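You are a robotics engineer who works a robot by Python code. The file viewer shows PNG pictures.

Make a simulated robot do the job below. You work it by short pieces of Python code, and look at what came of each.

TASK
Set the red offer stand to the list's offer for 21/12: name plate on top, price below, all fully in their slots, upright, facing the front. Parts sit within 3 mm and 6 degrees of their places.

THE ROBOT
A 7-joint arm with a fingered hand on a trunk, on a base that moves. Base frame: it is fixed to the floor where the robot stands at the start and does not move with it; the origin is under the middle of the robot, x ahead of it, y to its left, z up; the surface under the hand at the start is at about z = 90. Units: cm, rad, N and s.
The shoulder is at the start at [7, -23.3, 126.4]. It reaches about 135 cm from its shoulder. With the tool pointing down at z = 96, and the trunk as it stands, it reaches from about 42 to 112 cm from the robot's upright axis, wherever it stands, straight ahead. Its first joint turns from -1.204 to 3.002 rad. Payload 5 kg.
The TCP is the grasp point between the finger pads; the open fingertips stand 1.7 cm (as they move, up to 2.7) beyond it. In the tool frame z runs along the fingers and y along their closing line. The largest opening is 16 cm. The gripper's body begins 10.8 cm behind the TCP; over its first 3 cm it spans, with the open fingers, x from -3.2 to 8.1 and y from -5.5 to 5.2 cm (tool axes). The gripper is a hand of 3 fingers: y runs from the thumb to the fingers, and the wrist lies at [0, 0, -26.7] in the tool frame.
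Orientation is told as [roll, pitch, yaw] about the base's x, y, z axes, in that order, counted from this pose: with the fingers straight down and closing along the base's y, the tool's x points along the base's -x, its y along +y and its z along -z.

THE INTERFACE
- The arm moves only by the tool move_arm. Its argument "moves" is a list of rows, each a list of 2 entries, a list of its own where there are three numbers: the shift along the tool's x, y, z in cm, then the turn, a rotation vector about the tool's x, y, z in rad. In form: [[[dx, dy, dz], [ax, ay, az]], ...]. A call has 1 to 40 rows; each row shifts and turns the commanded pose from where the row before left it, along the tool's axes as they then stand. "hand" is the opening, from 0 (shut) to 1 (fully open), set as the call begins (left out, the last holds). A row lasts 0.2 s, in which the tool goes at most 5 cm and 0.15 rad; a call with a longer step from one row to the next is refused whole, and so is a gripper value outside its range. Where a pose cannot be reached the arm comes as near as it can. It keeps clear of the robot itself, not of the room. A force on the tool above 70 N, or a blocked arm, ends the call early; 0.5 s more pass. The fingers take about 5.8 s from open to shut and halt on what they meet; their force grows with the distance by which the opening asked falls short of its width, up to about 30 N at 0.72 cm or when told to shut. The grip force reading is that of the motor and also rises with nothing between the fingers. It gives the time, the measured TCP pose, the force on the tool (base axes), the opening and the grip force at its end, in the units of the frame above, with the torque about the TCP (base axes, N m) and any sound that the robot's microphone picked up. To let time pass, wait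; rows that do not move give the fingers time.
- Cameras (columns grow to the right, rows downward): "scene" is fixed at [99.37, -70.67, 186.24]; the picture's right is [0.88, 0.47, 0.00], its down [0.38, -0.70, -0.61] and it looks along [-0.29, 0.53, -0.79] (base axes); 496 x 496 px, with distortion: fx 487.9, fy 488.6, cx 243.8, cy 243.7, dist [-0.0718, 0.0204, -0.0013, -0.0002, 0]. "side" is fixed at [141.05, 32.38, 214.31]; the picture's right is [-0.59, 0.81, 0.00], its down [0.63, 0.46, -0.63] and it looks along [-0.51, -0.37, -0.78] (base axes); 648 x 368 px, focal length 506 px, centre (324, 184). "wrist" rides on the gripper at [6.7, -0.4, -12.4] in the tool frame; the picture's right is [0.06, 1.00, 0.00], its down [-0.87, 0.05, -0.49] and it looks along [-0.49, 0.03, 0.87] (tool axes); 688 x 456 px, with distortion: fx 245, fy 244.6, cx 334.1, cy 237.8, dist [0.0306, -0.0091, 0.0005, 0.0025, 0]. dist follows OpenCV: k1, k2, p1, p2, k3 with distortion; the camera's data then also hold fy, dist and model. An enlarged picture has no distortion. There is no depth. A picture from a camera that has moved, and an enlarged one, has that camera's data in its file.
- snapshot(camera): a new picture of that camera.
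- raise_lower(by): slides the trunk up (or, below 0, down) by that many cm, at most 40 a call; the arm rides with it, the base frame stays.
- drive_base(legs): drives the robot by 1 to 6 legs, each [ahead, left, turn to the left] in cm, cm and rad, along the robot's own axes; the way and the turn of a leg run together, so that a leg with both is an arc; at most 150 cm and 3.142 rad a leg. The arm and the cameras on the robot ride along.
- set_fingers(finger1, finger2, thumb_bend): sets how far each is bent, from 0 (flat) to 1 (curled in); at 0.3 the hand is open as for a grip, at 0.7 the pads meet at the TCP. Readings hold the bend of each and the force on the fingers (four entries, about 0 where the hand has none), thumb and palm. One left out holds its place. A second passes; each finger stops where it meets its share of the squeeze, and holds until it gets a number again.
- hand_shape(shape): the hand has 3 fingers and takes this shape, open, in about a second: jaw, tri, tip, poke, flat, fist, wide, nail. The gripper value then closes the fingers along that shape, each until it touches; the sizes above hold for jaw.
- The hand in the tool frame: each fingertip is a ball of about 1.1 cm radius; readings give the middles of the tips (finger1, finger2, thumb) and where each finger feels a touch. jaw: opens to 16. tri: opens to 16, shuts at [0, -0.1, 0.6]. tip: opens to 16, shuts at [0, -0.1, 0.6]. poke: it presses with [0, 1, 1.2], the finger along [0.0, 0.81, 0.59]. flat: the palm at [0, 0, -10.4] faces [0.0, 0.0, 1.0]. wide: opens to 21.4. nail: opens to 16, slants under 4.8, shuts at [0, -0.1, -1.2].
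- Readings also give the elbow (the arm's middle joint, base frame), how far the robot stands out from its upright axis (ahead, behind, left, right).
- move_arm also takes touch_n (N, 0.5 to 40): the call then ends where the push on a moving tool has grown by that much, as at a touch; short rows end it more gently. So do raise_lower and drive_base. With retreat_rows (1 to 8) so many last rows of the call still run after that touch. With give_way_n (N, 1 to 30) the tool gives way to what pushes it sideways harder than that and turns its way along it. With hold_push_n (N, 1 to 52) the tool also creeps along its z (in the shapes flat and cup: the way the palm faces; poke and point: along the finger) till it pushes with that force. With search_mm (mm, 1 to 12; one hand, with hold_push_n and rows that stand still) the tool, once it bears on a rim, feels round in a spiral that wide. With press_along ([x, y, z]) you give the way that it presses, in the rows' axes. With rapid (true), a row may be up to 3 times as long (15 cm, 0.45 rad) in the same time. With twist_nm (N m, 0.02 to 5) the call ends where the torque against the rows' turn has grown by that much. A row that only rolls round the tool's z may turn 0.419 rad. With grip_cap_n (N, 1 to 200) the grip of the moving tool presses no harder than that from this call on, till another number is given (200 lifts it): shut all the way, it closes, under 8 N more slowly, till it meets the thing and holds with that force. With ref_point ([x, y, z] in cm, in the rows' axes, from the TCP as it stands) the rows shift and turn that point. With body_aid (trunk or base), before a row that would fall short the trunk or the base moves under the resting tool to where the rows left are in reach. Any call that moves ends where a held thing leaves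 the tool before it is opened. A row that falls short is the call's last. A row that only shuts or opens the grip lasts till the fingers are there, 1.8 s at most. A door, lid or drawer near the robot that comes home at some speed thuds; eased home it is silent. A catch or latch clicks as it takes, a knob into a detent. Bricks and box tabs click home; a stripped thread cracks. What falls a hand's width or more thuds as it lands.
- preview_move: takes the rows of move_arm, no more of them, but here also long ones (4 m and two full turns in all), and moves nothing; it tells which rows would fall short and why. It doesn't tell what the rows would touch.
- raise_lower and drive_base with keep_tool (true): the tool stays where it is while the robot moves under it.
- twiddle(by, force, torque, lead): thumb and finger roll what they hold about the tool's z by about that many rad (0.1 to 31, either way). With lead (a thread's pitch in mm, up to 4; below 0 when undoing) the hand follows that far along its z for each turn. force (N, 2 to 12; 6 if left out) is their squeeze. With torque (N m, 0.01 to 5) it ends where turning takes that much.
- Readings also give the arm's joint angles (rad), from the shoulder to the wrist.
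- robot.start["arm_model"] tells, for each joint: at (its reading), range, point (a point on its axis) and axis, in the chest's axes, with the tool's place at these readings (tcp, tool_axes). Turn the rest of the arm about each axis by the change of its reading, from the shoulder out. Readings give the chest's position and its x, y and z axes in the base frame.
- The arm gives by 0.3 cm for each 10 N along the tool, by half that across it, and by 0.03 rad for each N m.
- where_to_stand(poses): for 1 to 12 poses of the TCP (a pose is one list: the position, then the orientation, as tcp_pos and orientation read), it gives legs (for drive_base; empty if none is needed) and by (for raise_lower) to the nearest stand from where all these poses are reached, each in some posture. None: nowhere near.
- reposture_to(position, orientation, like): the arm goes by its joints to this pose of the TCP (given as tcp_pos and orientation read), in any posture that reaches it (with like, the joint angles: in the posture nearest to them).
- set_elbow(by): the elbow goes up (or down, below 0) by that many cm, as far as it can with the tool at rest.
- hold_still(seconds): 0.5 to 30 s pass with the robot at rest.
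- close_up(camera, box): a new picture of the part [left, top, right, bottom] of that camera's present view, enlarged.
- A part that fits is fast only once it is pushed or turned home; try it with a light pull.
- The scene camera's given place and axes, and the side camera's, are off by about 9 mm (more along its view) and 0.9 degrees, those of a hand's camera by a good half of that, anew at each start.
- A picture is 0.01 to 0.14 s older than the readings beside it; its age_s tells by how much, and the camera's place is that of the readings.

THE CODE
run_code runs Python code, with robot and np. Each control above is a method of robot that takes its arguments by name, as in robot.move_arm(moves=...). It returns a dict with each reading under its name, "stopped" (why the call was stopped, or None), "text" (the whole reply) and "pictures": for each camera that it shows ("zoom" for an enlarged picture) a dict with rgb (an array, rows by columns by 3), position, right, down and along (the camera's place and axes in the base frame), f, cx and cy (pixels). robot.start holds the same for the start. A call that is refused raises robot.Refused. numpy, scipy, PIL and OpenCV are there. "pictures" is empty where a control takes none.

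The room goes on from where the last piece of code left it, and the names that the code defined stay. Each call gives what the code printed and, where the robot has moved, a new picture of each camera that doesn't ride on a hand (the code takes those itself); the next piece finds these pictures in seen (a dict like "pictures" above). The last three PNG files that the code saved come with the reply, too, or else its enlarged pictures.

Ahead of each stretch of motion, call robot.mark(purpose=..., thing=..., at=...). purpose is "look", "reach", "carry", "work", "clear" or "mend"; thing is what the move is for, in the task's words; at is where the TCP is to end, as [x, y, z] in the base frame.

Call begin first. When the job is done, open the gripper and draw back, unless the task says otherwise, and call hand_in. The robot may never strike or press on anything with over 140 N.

Request:
begin()

```text
The code runs in /workdir/runs/start0.
time: 0.0
tcp_pos: [60.64, -52.42, 119.23]
orientation: [0.0, 0.001, 0.0]
wrist_force: [0.1, 0.2, 0.3]
wrist_torque: [0.01, 0.0, -0.02]
opening: 15.97
grip_force: 0.1
shape: jaw
bend: [0.3, 0.3, 0.3]
finger forces: [0.1, 0.0, 0.0, 0.1, 0.1, 0.0]
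fingertips: [[1.49, 8.98, 0.69], [-1.54, 9.07, 0.75], [-0.06, -9.18, 0.47]]
joint angles: [-0.222, 2.292, 0.288, 1.974, -1.251, 0.628, 0.698]
elbow: [18.83, -64.75, 162.37]
trunk travel left (down, up): [-65.4, 28.6]
robot x, y, heading: [0.12, 0.04, 0.001]
stands out: [67.0, 28.0, 28.0, 75.8]
chest position: [0.36, -0.74, 126.37]
chest axes: [[1.0, 0.0, -0.0028], [0.0, 1.0, 0.0052], [0.0028, -0.0052, 1.0]]
at 0 s; pictures: scene, side
```

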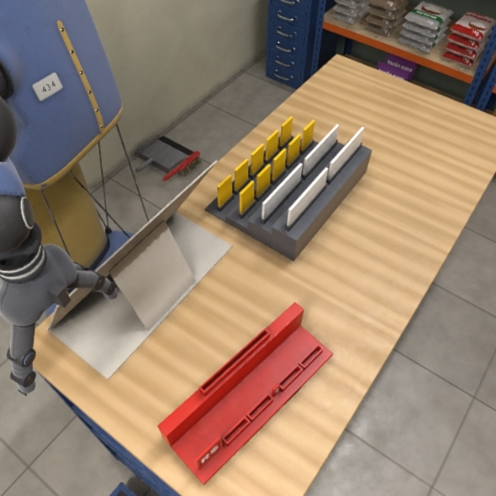

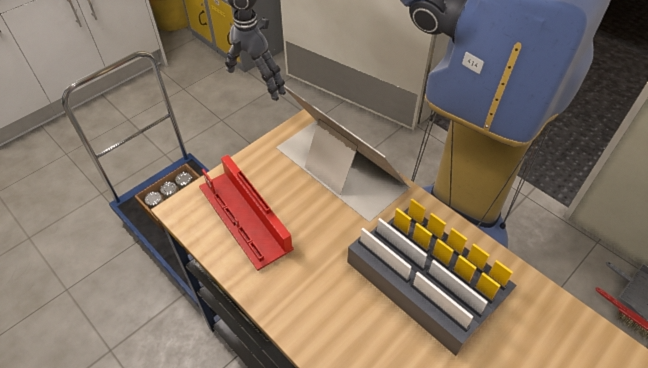

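```python
from PIL import Image
import cv2
print(robot.start.keys())
print(robot.start['arm_model'])
for k,v in robot.start['pictures'].items():
    print(k,{a:b for a,b in v.items() if a!='rgb'})
w=robot.snapshot(camera='wrist')
print(w['text'])
p=w['pictures']['wrist']
print({a:b for a,b in p.items() if a!='rgb'})
Image.fromarray(p['rgb']).save('w0.png')
z=robot.close_up(camera='scene',box=[150,290,350,490]); print(z['text'])
Image.fromarray(z['pictures']['zoom']['rgb']).save('z1.png')
z=robot.close_up(camera='scene',box=[190,90,390,290])
Image.fromarray(z['pictures']['zoom']['rgb']).save('z2.png')
print({a:b for a,b in z['pictures']['zoom'].items() if a!='rgb'}, z['pictures']['zoom']['rgb'].shape)
```

```text
dict_keys(['stopped', 'text', 'time', 'tcp_pos', 'orientation', 'wrist_force', 'wrist_torque', 'opening', 'grip_force', 'shape', 'bend', 'finger forces', 'fingertips', 'joint angles', 'elbow', 'trunk travel left (down, up)', 'robot x, y, heading', 'stands out', 'chest position', 'chest axes', 'pictures', 'arm_model'])
{'at': [-0.22218, 2.29144, 0.28746, 1.97327, -1.25053, 0.62745, 0.69761], 'range': [[-1.15192, 2.96706], [-0.40143, 2.56563], [-2.56563, 2.56563], [0.03491, 2.51327], [-1.46608, 1.46608], [-2.00713, 2.00713], [-3.00197, 3.00197]], 'point': [[6.65, -13.87, 0.15], [6.65, -22.66, 0.19], [9.07, -35.26, 11.11], [18.41, -63.96, 36.58], [56.32, -46.55, 27.99], [59.9, -50.86, 20.42], [59.93, -50.92, 14.92]], 'axis': [[0.0, -1.0, 0.0052], [-0.976, 0.0011, 0.2176], [0.1436, -0.748, 0.648], [-0.1199, 0.6368, 0.7616], [0.5169, -0.6149, 0.5955], [0.7668, 0.6419, -0.0028], [0.0046, -0.0098, -0.9999]], 'slides': [False, False, False, False, False, False, False], 'tcp': [60.03, -51.13, -6.25], 'tool_axes': [[-1.0, 0.0006, -0.0046], [0.0006, 1.0, -0.0098], [0.0046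, -0.0098, -0.9999]]}
scene {'position': array([ 99.37, -70.67, 186.24]), 'right': array([0.8801, 0.4748, 0.    ]), 'down': array([ 0.3773, -0.6994, -0.607 ]), 'along': array([-0.2882,  0.5342, -0.7947]), 'f': 487.9, 'cx': 243.8, 'cy': 243.7, 'fy': 488.6, 'dist': array([-0.0718,  0.0204, -0.0013, -0.0002,  0.    ]), 'model': 'radial', 'age_s': 0.047}
wrist {'position': array([ 54.17, -52.79, 131.64]), 'right': array([-0.0612,  0.9981,  0.0024]), 'down': array([0.8698, 0.0522, 0.4906]), 'along': array([ 0.4895,  0.0321, -0.8714]), 'f': 245.0, 'cx': 334.1, 'cy': 237.8, 'fy': 244.6, 'dist': array([ 0.0306, -0.0091,  0.0005,  0.0025,  0.    ]), 'model': 'radial', 'age_s': 0.046}
side {'position': array([141.05,  32.38, 214.31]), 'right': array([-0.5891,  0.808 ,  0.    ]), 'down': array([ 0.6279,  0.4578, -0.6294]), 'along': array([-0.5086, -0.3708, -0.7771]), 'f': 505.5, 'cx': 324.0, 'cy': 184.0, 'age_s': 0.032}
taken
{'position': array([ 54.17, -52.79, 131.64]), 'right': array([-0.0612,  0.9981,  0.0024]), 'down': array([0.8698, 0.0522, 0.4906]), 'along': array([ 0.4895,  0.0321, -0.8714]), 'f': 245.0, 'cx': 334.1, 'cy': 237.8, 'fy': 244.6, 'dist': array([ 0.0306, -0.0091,  0.0005,  0.0025,  0.    ]), 'model': 'radial', 'age_s': 0.046}
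2.41 times; it has an f, cx and cy of its own
{'position': array([ 99.37, -70.67, 186.24]), 'right': array([0.8801, 0.4748, 0.    ]), 'down': array([ 0.3773, -0.6994, -0.607 ]), 'along': array([-0.2882,  0.5342, -0.7947]), 'f': 1196.7, 'cx': 132.7, 'cy': 381.2, 'age_s': 0.047} (496, 496, 3)
at 0 s; pictures: w0.png, z1.png, z2.png
```

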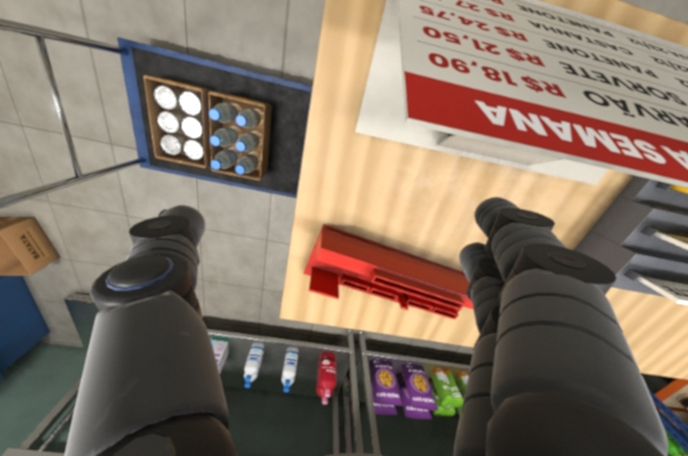

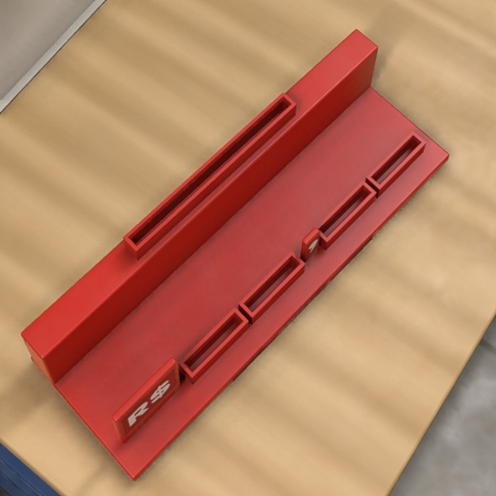

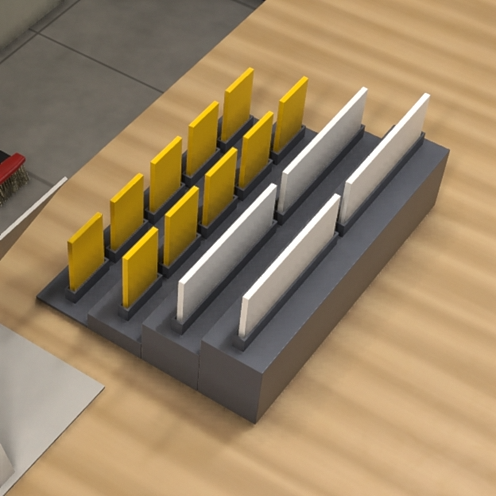

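```python
z=robot.close_up(camera='wrist',box=[380,0,688,204]); print(z['text'])
Image.fromarray(z['pictures']['zoom']['rgb'][::-1,::-1]).resize((1032,684)).save('z1.png')
z=robot.close_up(camera='side',box=[330,180,530,368]); print(z['text'])
im=z['pictures']['zoom']['rgb'];print(im.shape)
Image.fromarray(im).resize((im.shape[1]*2,im.shape[0]*2)).save('z2.png')
z=robot.close_up(camera='side',box=[180,140,320,280]); print(z['text'])
im=z['pictures']['zoom']['rgb'];print(im.shape)
Image.fromarray(im).resize((im.shape[1]*2,im.shape[0]*2)).save('z3.png')
```

```text
2.25 times; it has an f, cx and cy of its own
1.96 times; it has an f, cx and cy of its own
(368, 648, 3)
2.63 times; it has an f, cx and cy of its own
(368, 648, 3)
at 0 s; pictures: z1.png, z2.png, z3.png
```

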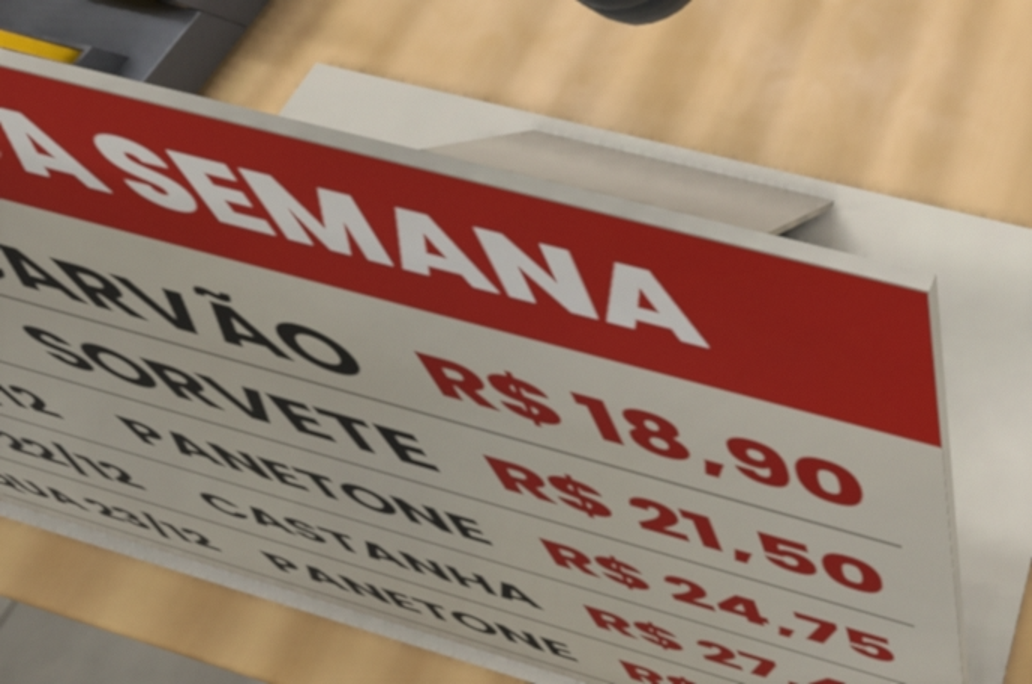

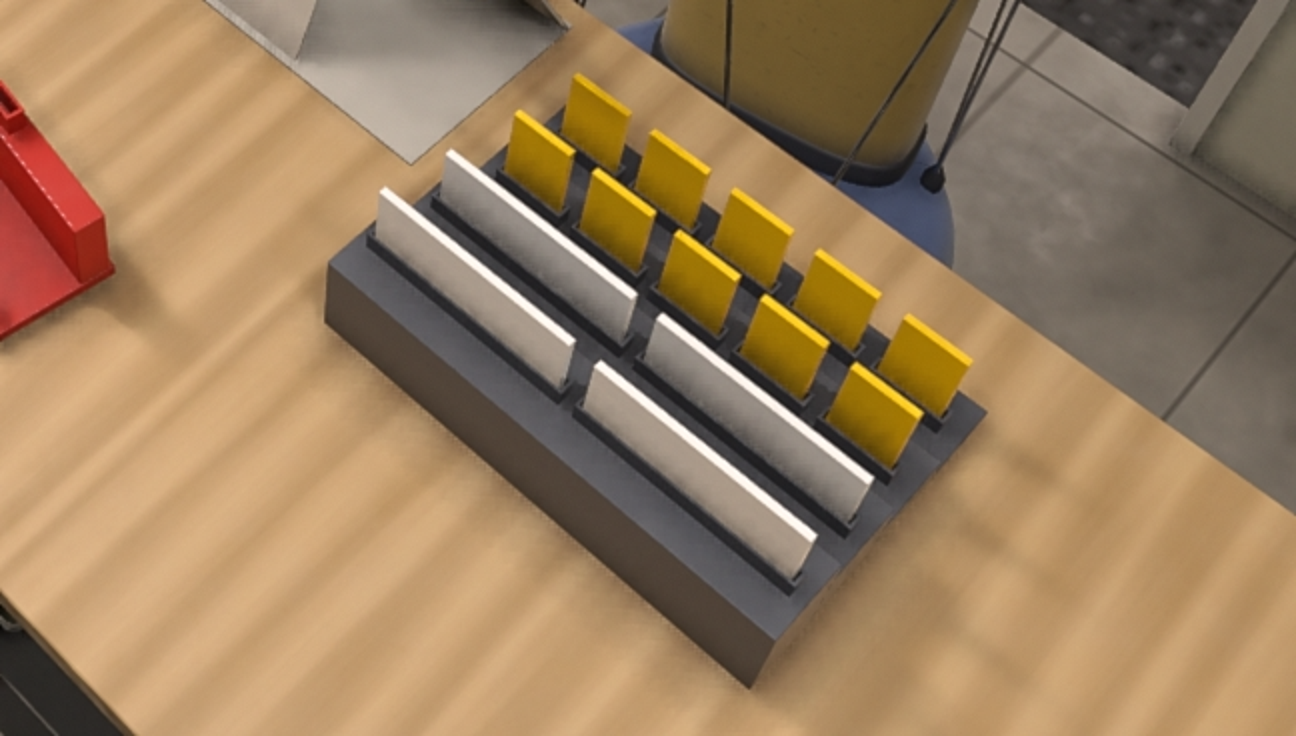

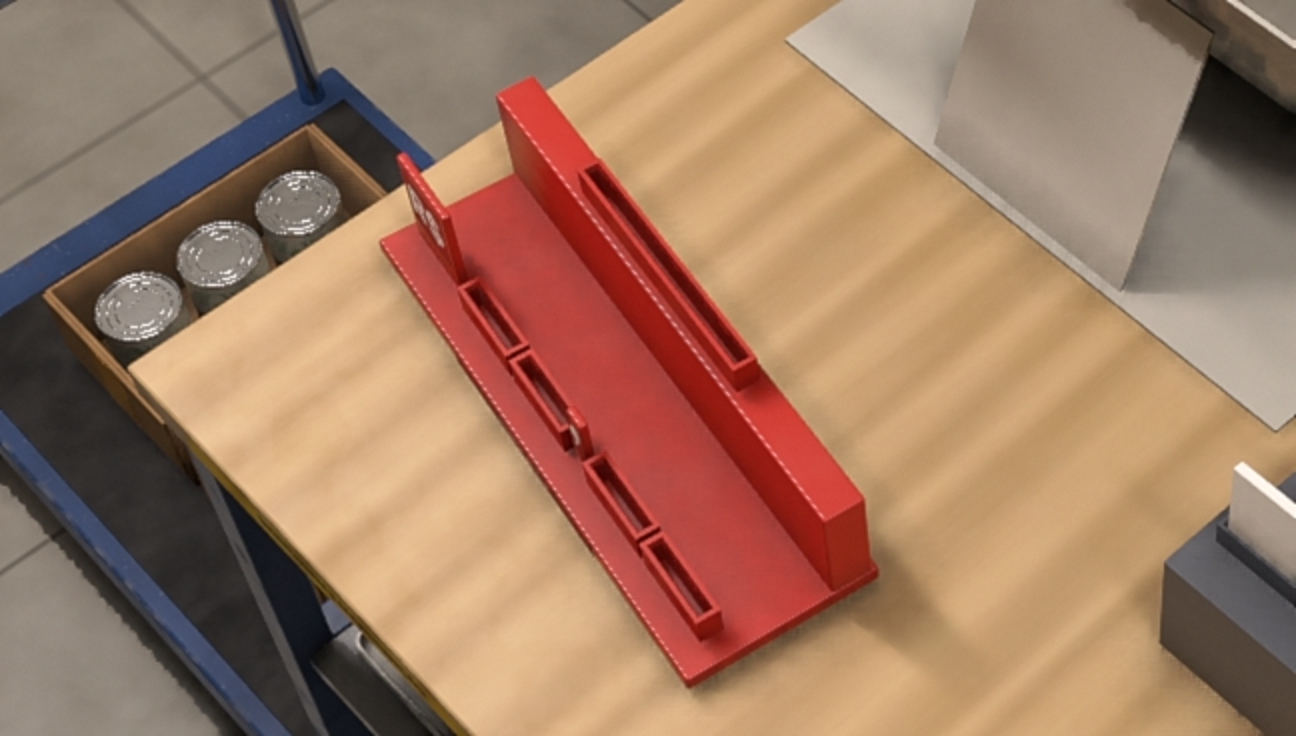

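```python
from PIL import ImageDraw
from scipy.spatial.transform import Rotation as Rot
from scipy.optimize import least_squares
import pickle
P={}
def zoom(name,cam,box):
    r=robot.close_up(camera=cam,box=[float(b) for b in box]); p=dict(r['pictures']['zoom']); p['cam']=cam; p['state']=dict(STATE); P[name]=p; return p
def snap(name,cam):
    r=robot.snapshot(camera=cam); p=dict(r['pictures'][cam]); p['cam']=cam; p['state']=dict(STATE); P[name]=p; return p
STATE={k:v for k,v in robot.start.items() if k not in('pictures','arm_model')}
def show(name,fn,s=2,grid=True,pts=None,lines=None,crop=None,gain=1.0):
    p=P[name]; a=p['rgb']
    if gain!=1.0: a=(255*(a/255.0)**(1/gain)).astype(np.uint8)
    x0=y0=0
    if crop is not None:
        x0,y0,x1,y1=crop; a=a[y0:y1,x0:x1]
    im=Image.fromarray(a).resize((int(a.shape[1]*s),int(a.shape[0]*s)),Image.BICUBIC); d=ImageDraw.Draw(im)
    T=lambda u,v:((u-x0+.5)*s-.5,(v-y0+.5)*s-.5)
    if pts is not None:
        for (u,v) in pts:
            x,y=T(u,v); d.ellipse([x-2,y-2,x+2,y+2],outline=(0,255,255))
    if lines is not None:
        for l in lines: d.line([T(*q) for q in l],fill=(0,255,255),width=1)
    im.save(fn)
def ray(p,u,v):
    x=(u-p['cx'])/p['f']; y=(v-p['cy'])/p.get('fy',p['f'])
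    if 'dist' in p:
        K=np.array([[p['f'],0,p['cx']],[0,p['fy'],p['cy']],[0,0,1]])
        x,y=cv2.undistortPointsIter(np.array([[[u,v]]],float),K,np.array(p['dist']),None,None,(3,50,1e-9))[0,0]
    d=x*p['right']+y*p['down']+p['along']; return np.array(p['position']),d/np.linalg.norm(d)
def atz(p,u,v,z):
    o,d=ray(p,u,v); return o+d*(z-o[2])/d[2]
def tri(obs):
    A=np.zeros((3,3));b=np.zeros(3);rs=[]
    for p,u,v in obs:
        o,d=ray(p,u,v);M=np.eye(3)-np.outer(d,d);A+=M;b+=M@o;rs.append((o,M))
    X=np.linalg.solve(A,b); return X,[np.linalg.norm(M@(X-o)) for o,M in rs]
np.set_printoptions(precision=3,suppress=True,linewidth=160)
snap('sc0','scene');snap('si0','side');snap('w0','wrist')
zoom('scA','scene',[155,385,255,485]);zoom('scB','scene',[240,295,340,395]);zoom('scC','scene',[195,335,295,435])
show('scA','z1.png');show('scB','z2.png');show('scC','z3.png')
for n in ['scA','scB','scC']: print(P[n]['f'],P[n]['cx'],P[n]['cy'])
```

```text
2326.4 436.7 -677.8
2384.5 19.5 -250.8
2368.6 241.9 -444.0
at 0 s; pictures: z1.png, z2.png, z3.png
```

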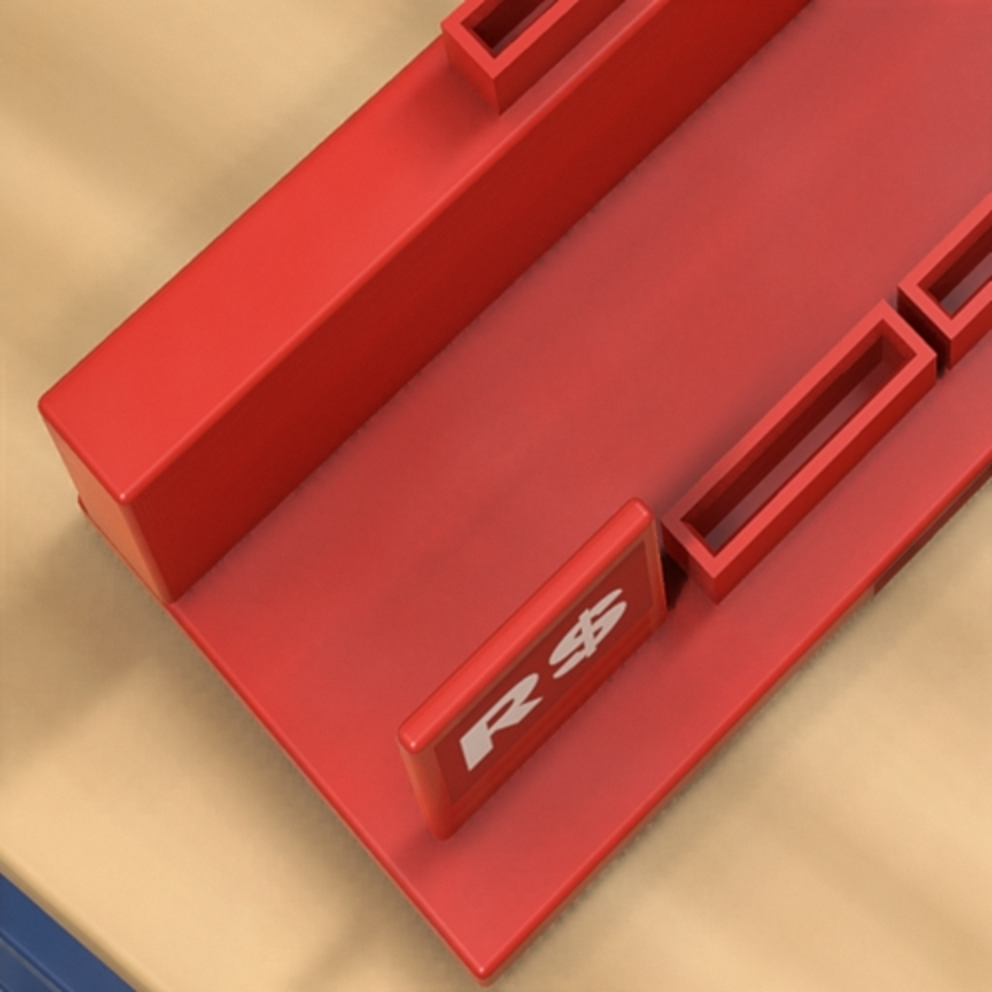

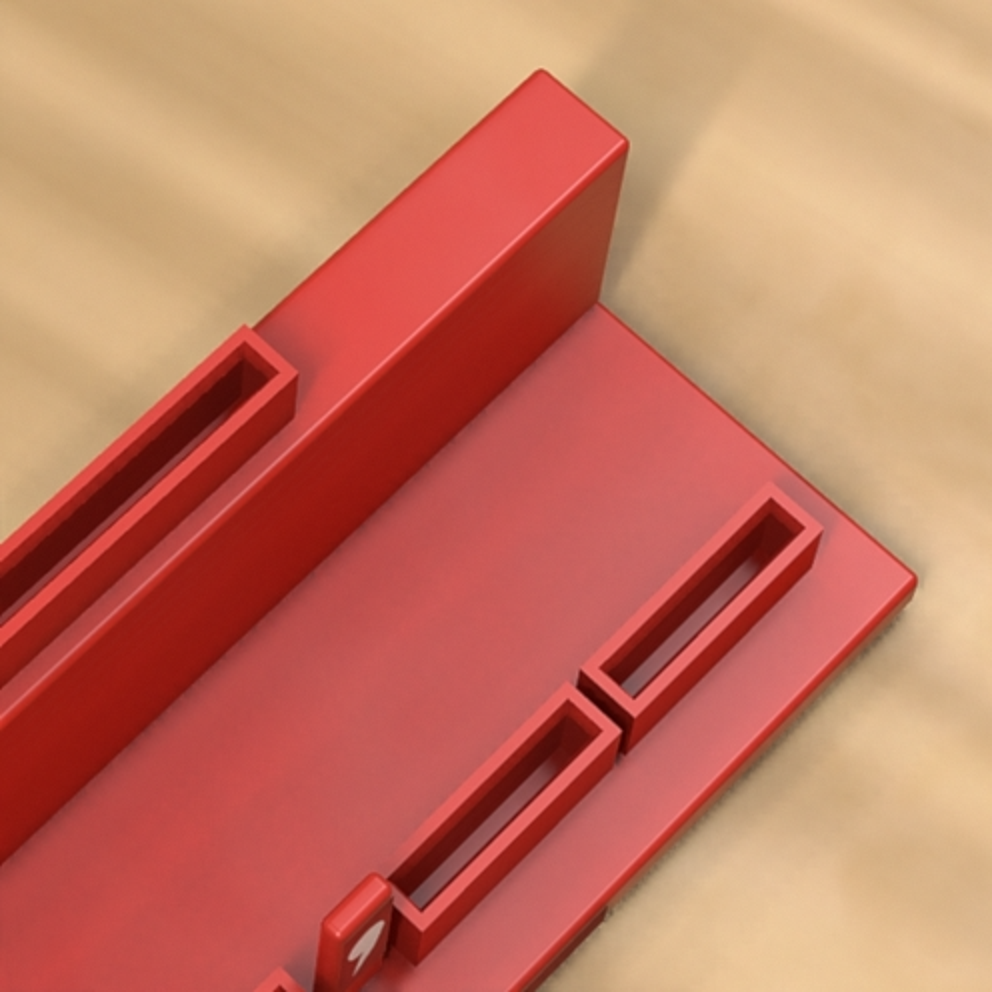

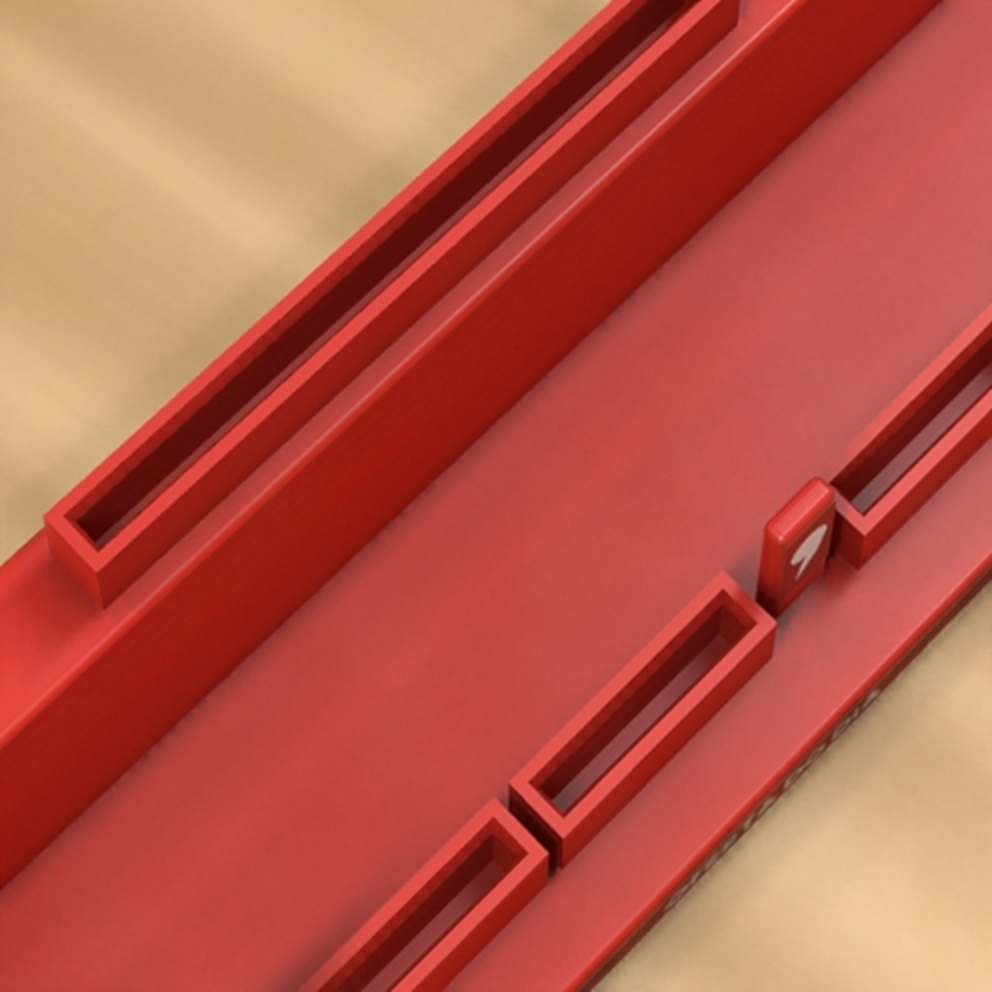

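```python
zoom('siA','side',[175,150,290,215]);zoom('siB','side',[200,208,315,273]);zoom('siC','side',[190,180,305,245])
show('siA','z1.png');show('siB','z2.png');show('siC','z3.png')
```

```text
at 0 s; pictures: z1.png, z2.png, z3.png
```

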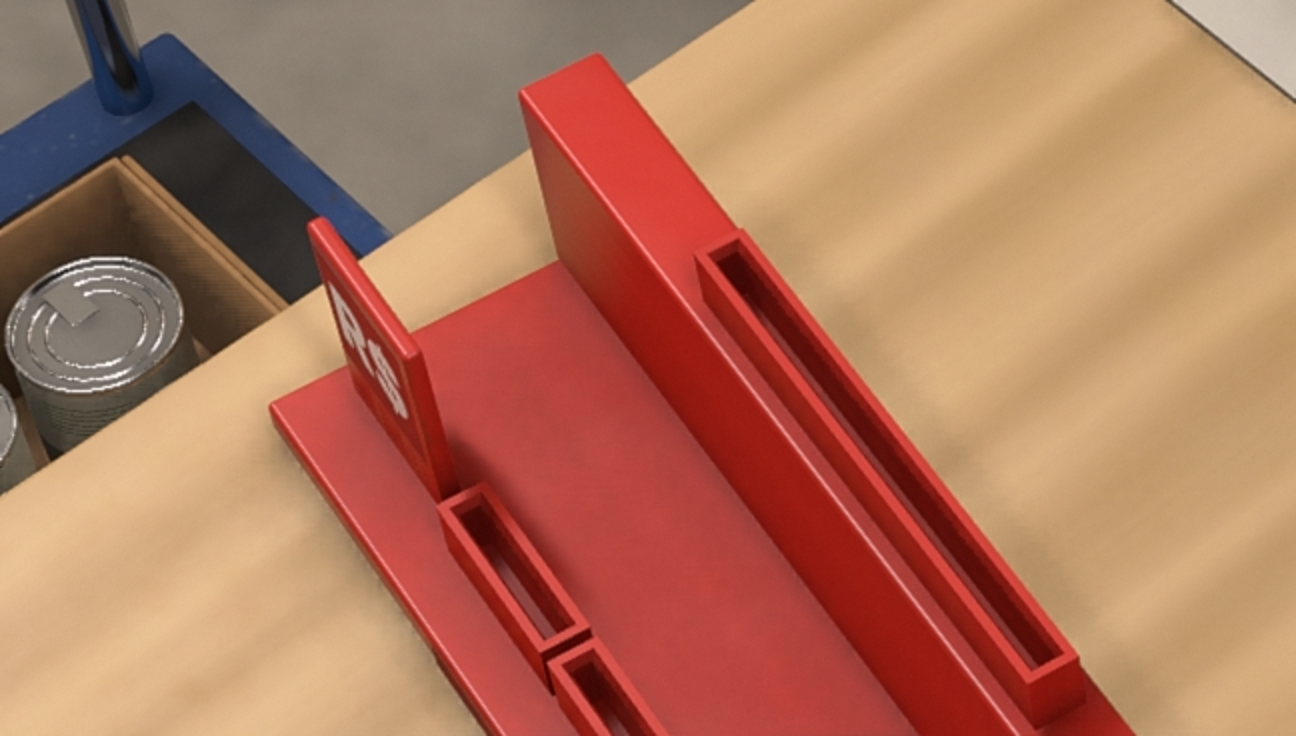

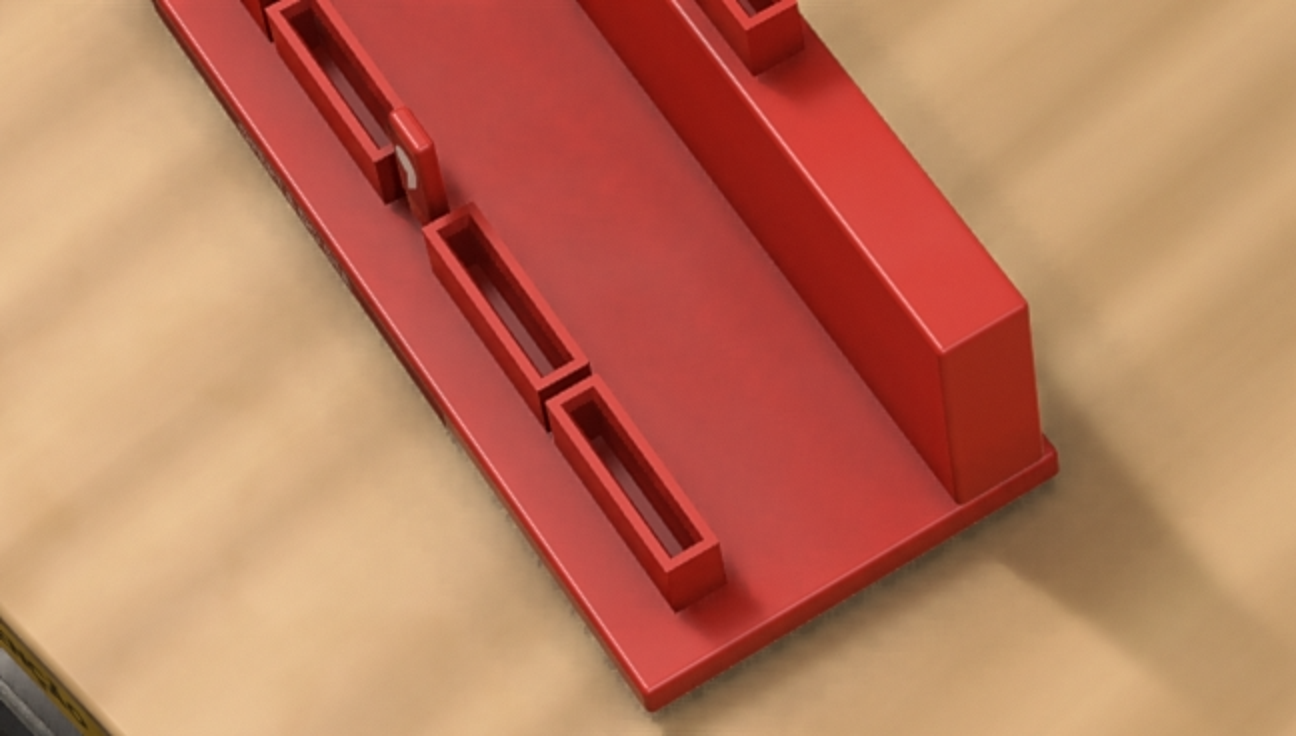

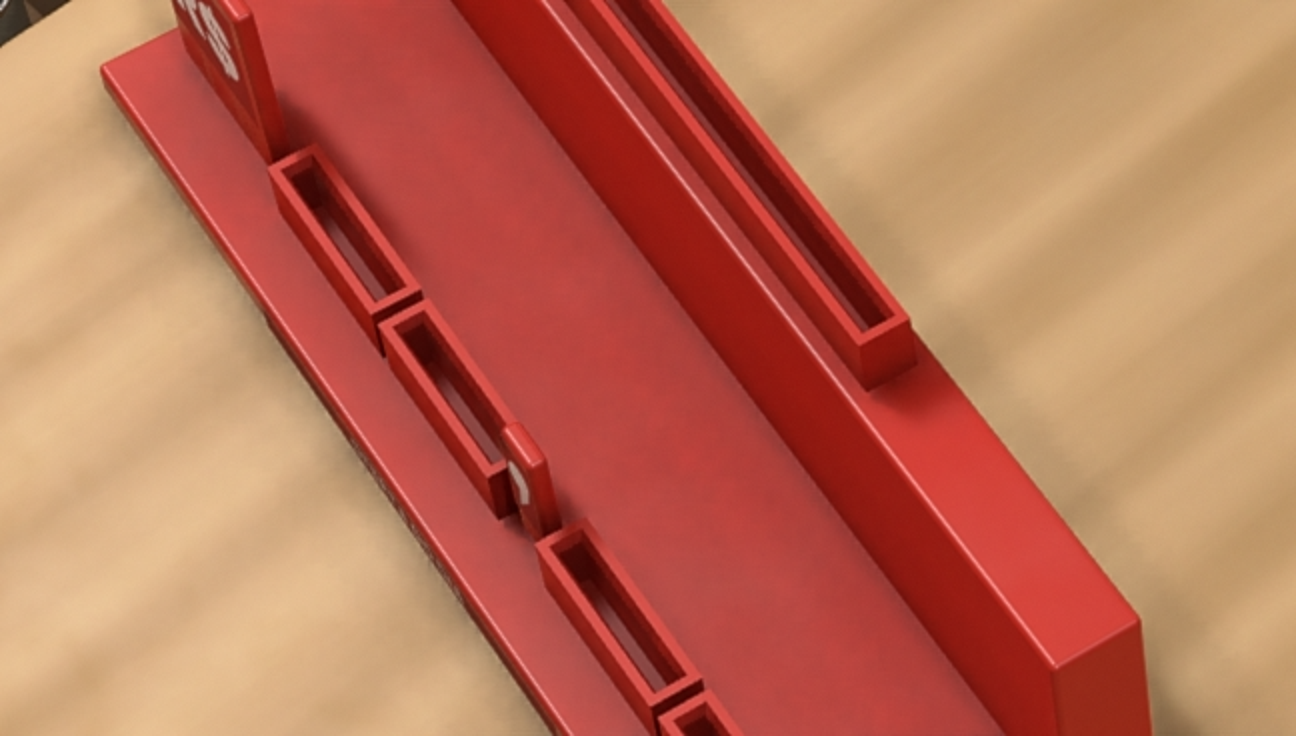

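```python
zoom('scD','scene',[200,155,305,260]);zoom('scE','scene',[270,105,375,210]);zoom('scF','scene',[225,110,325,210])
show('scD','z1.png');show('scE','z2.png');show('scF','z3.png')
```

```text
at 0 s; pictures: z1.png, z2.png, z3.png
```

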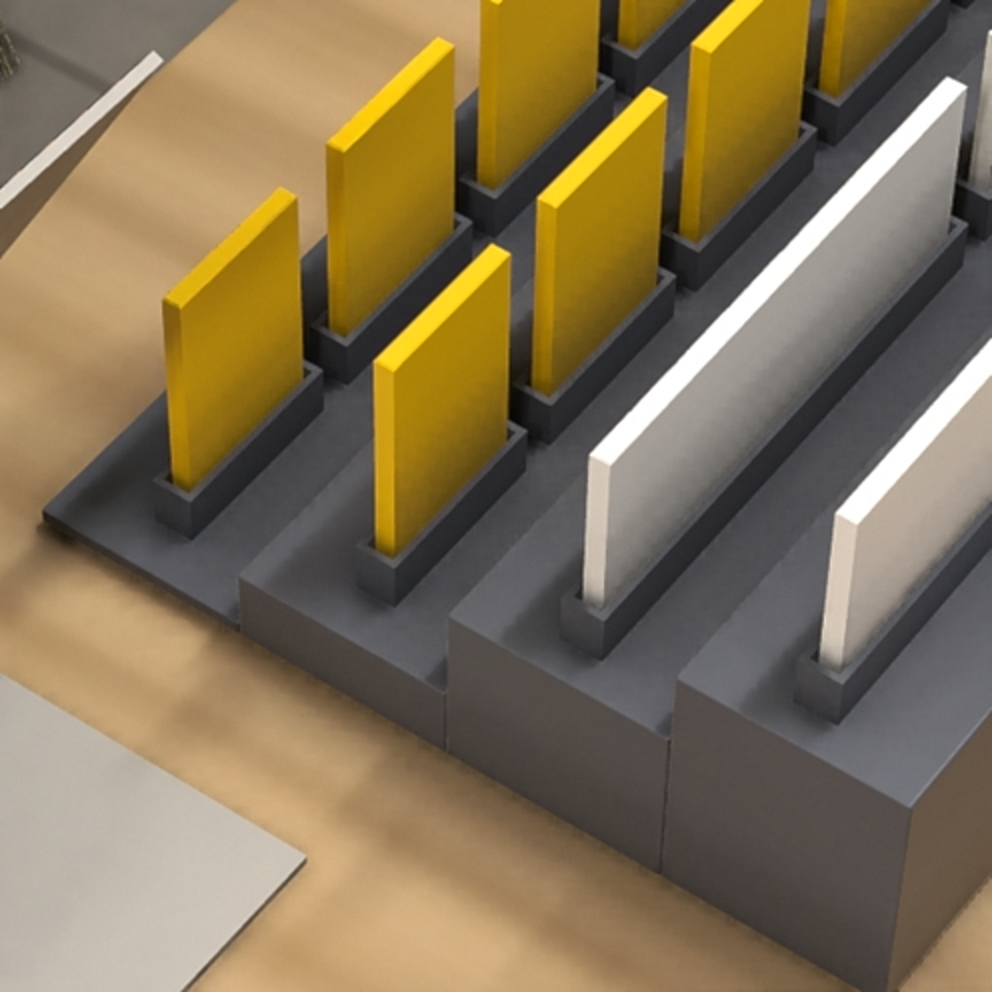

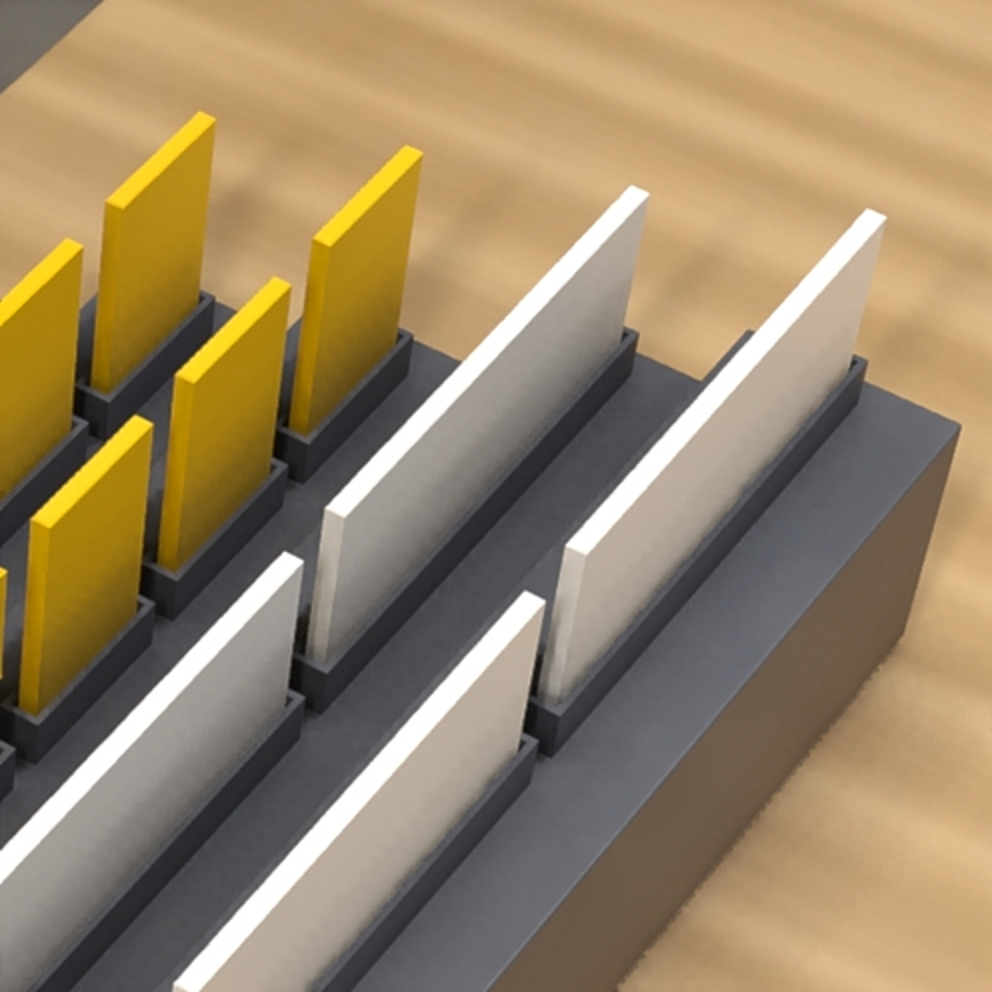

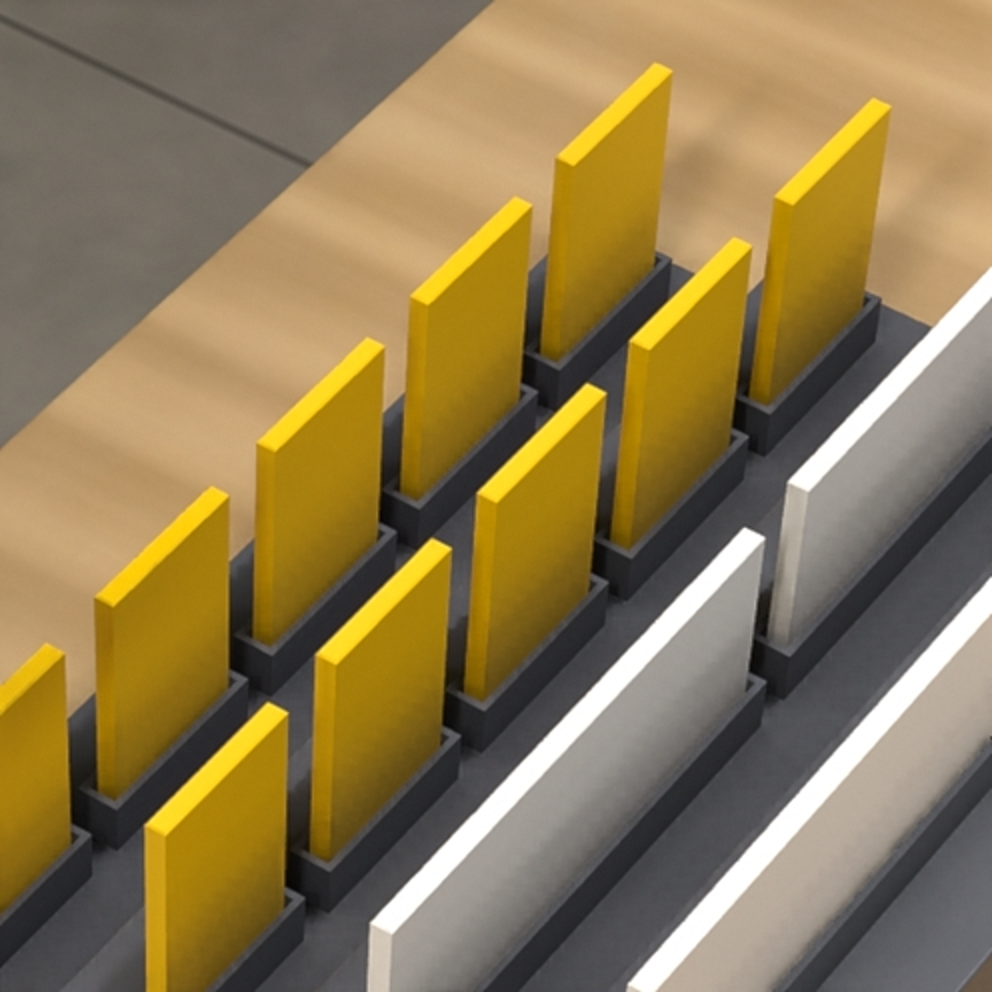

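```python
zoom('siD','side',[340,192,470,266]);zoom('siE','side',[400,232,530,306]);zoom('siF','side',[390,282,520,356])
show('siD','z1.png');show('siE','z2.png');show('siF','z3.png')
```

```text
at 0 s; pictures: z1.png, z2.png, z3.png
```

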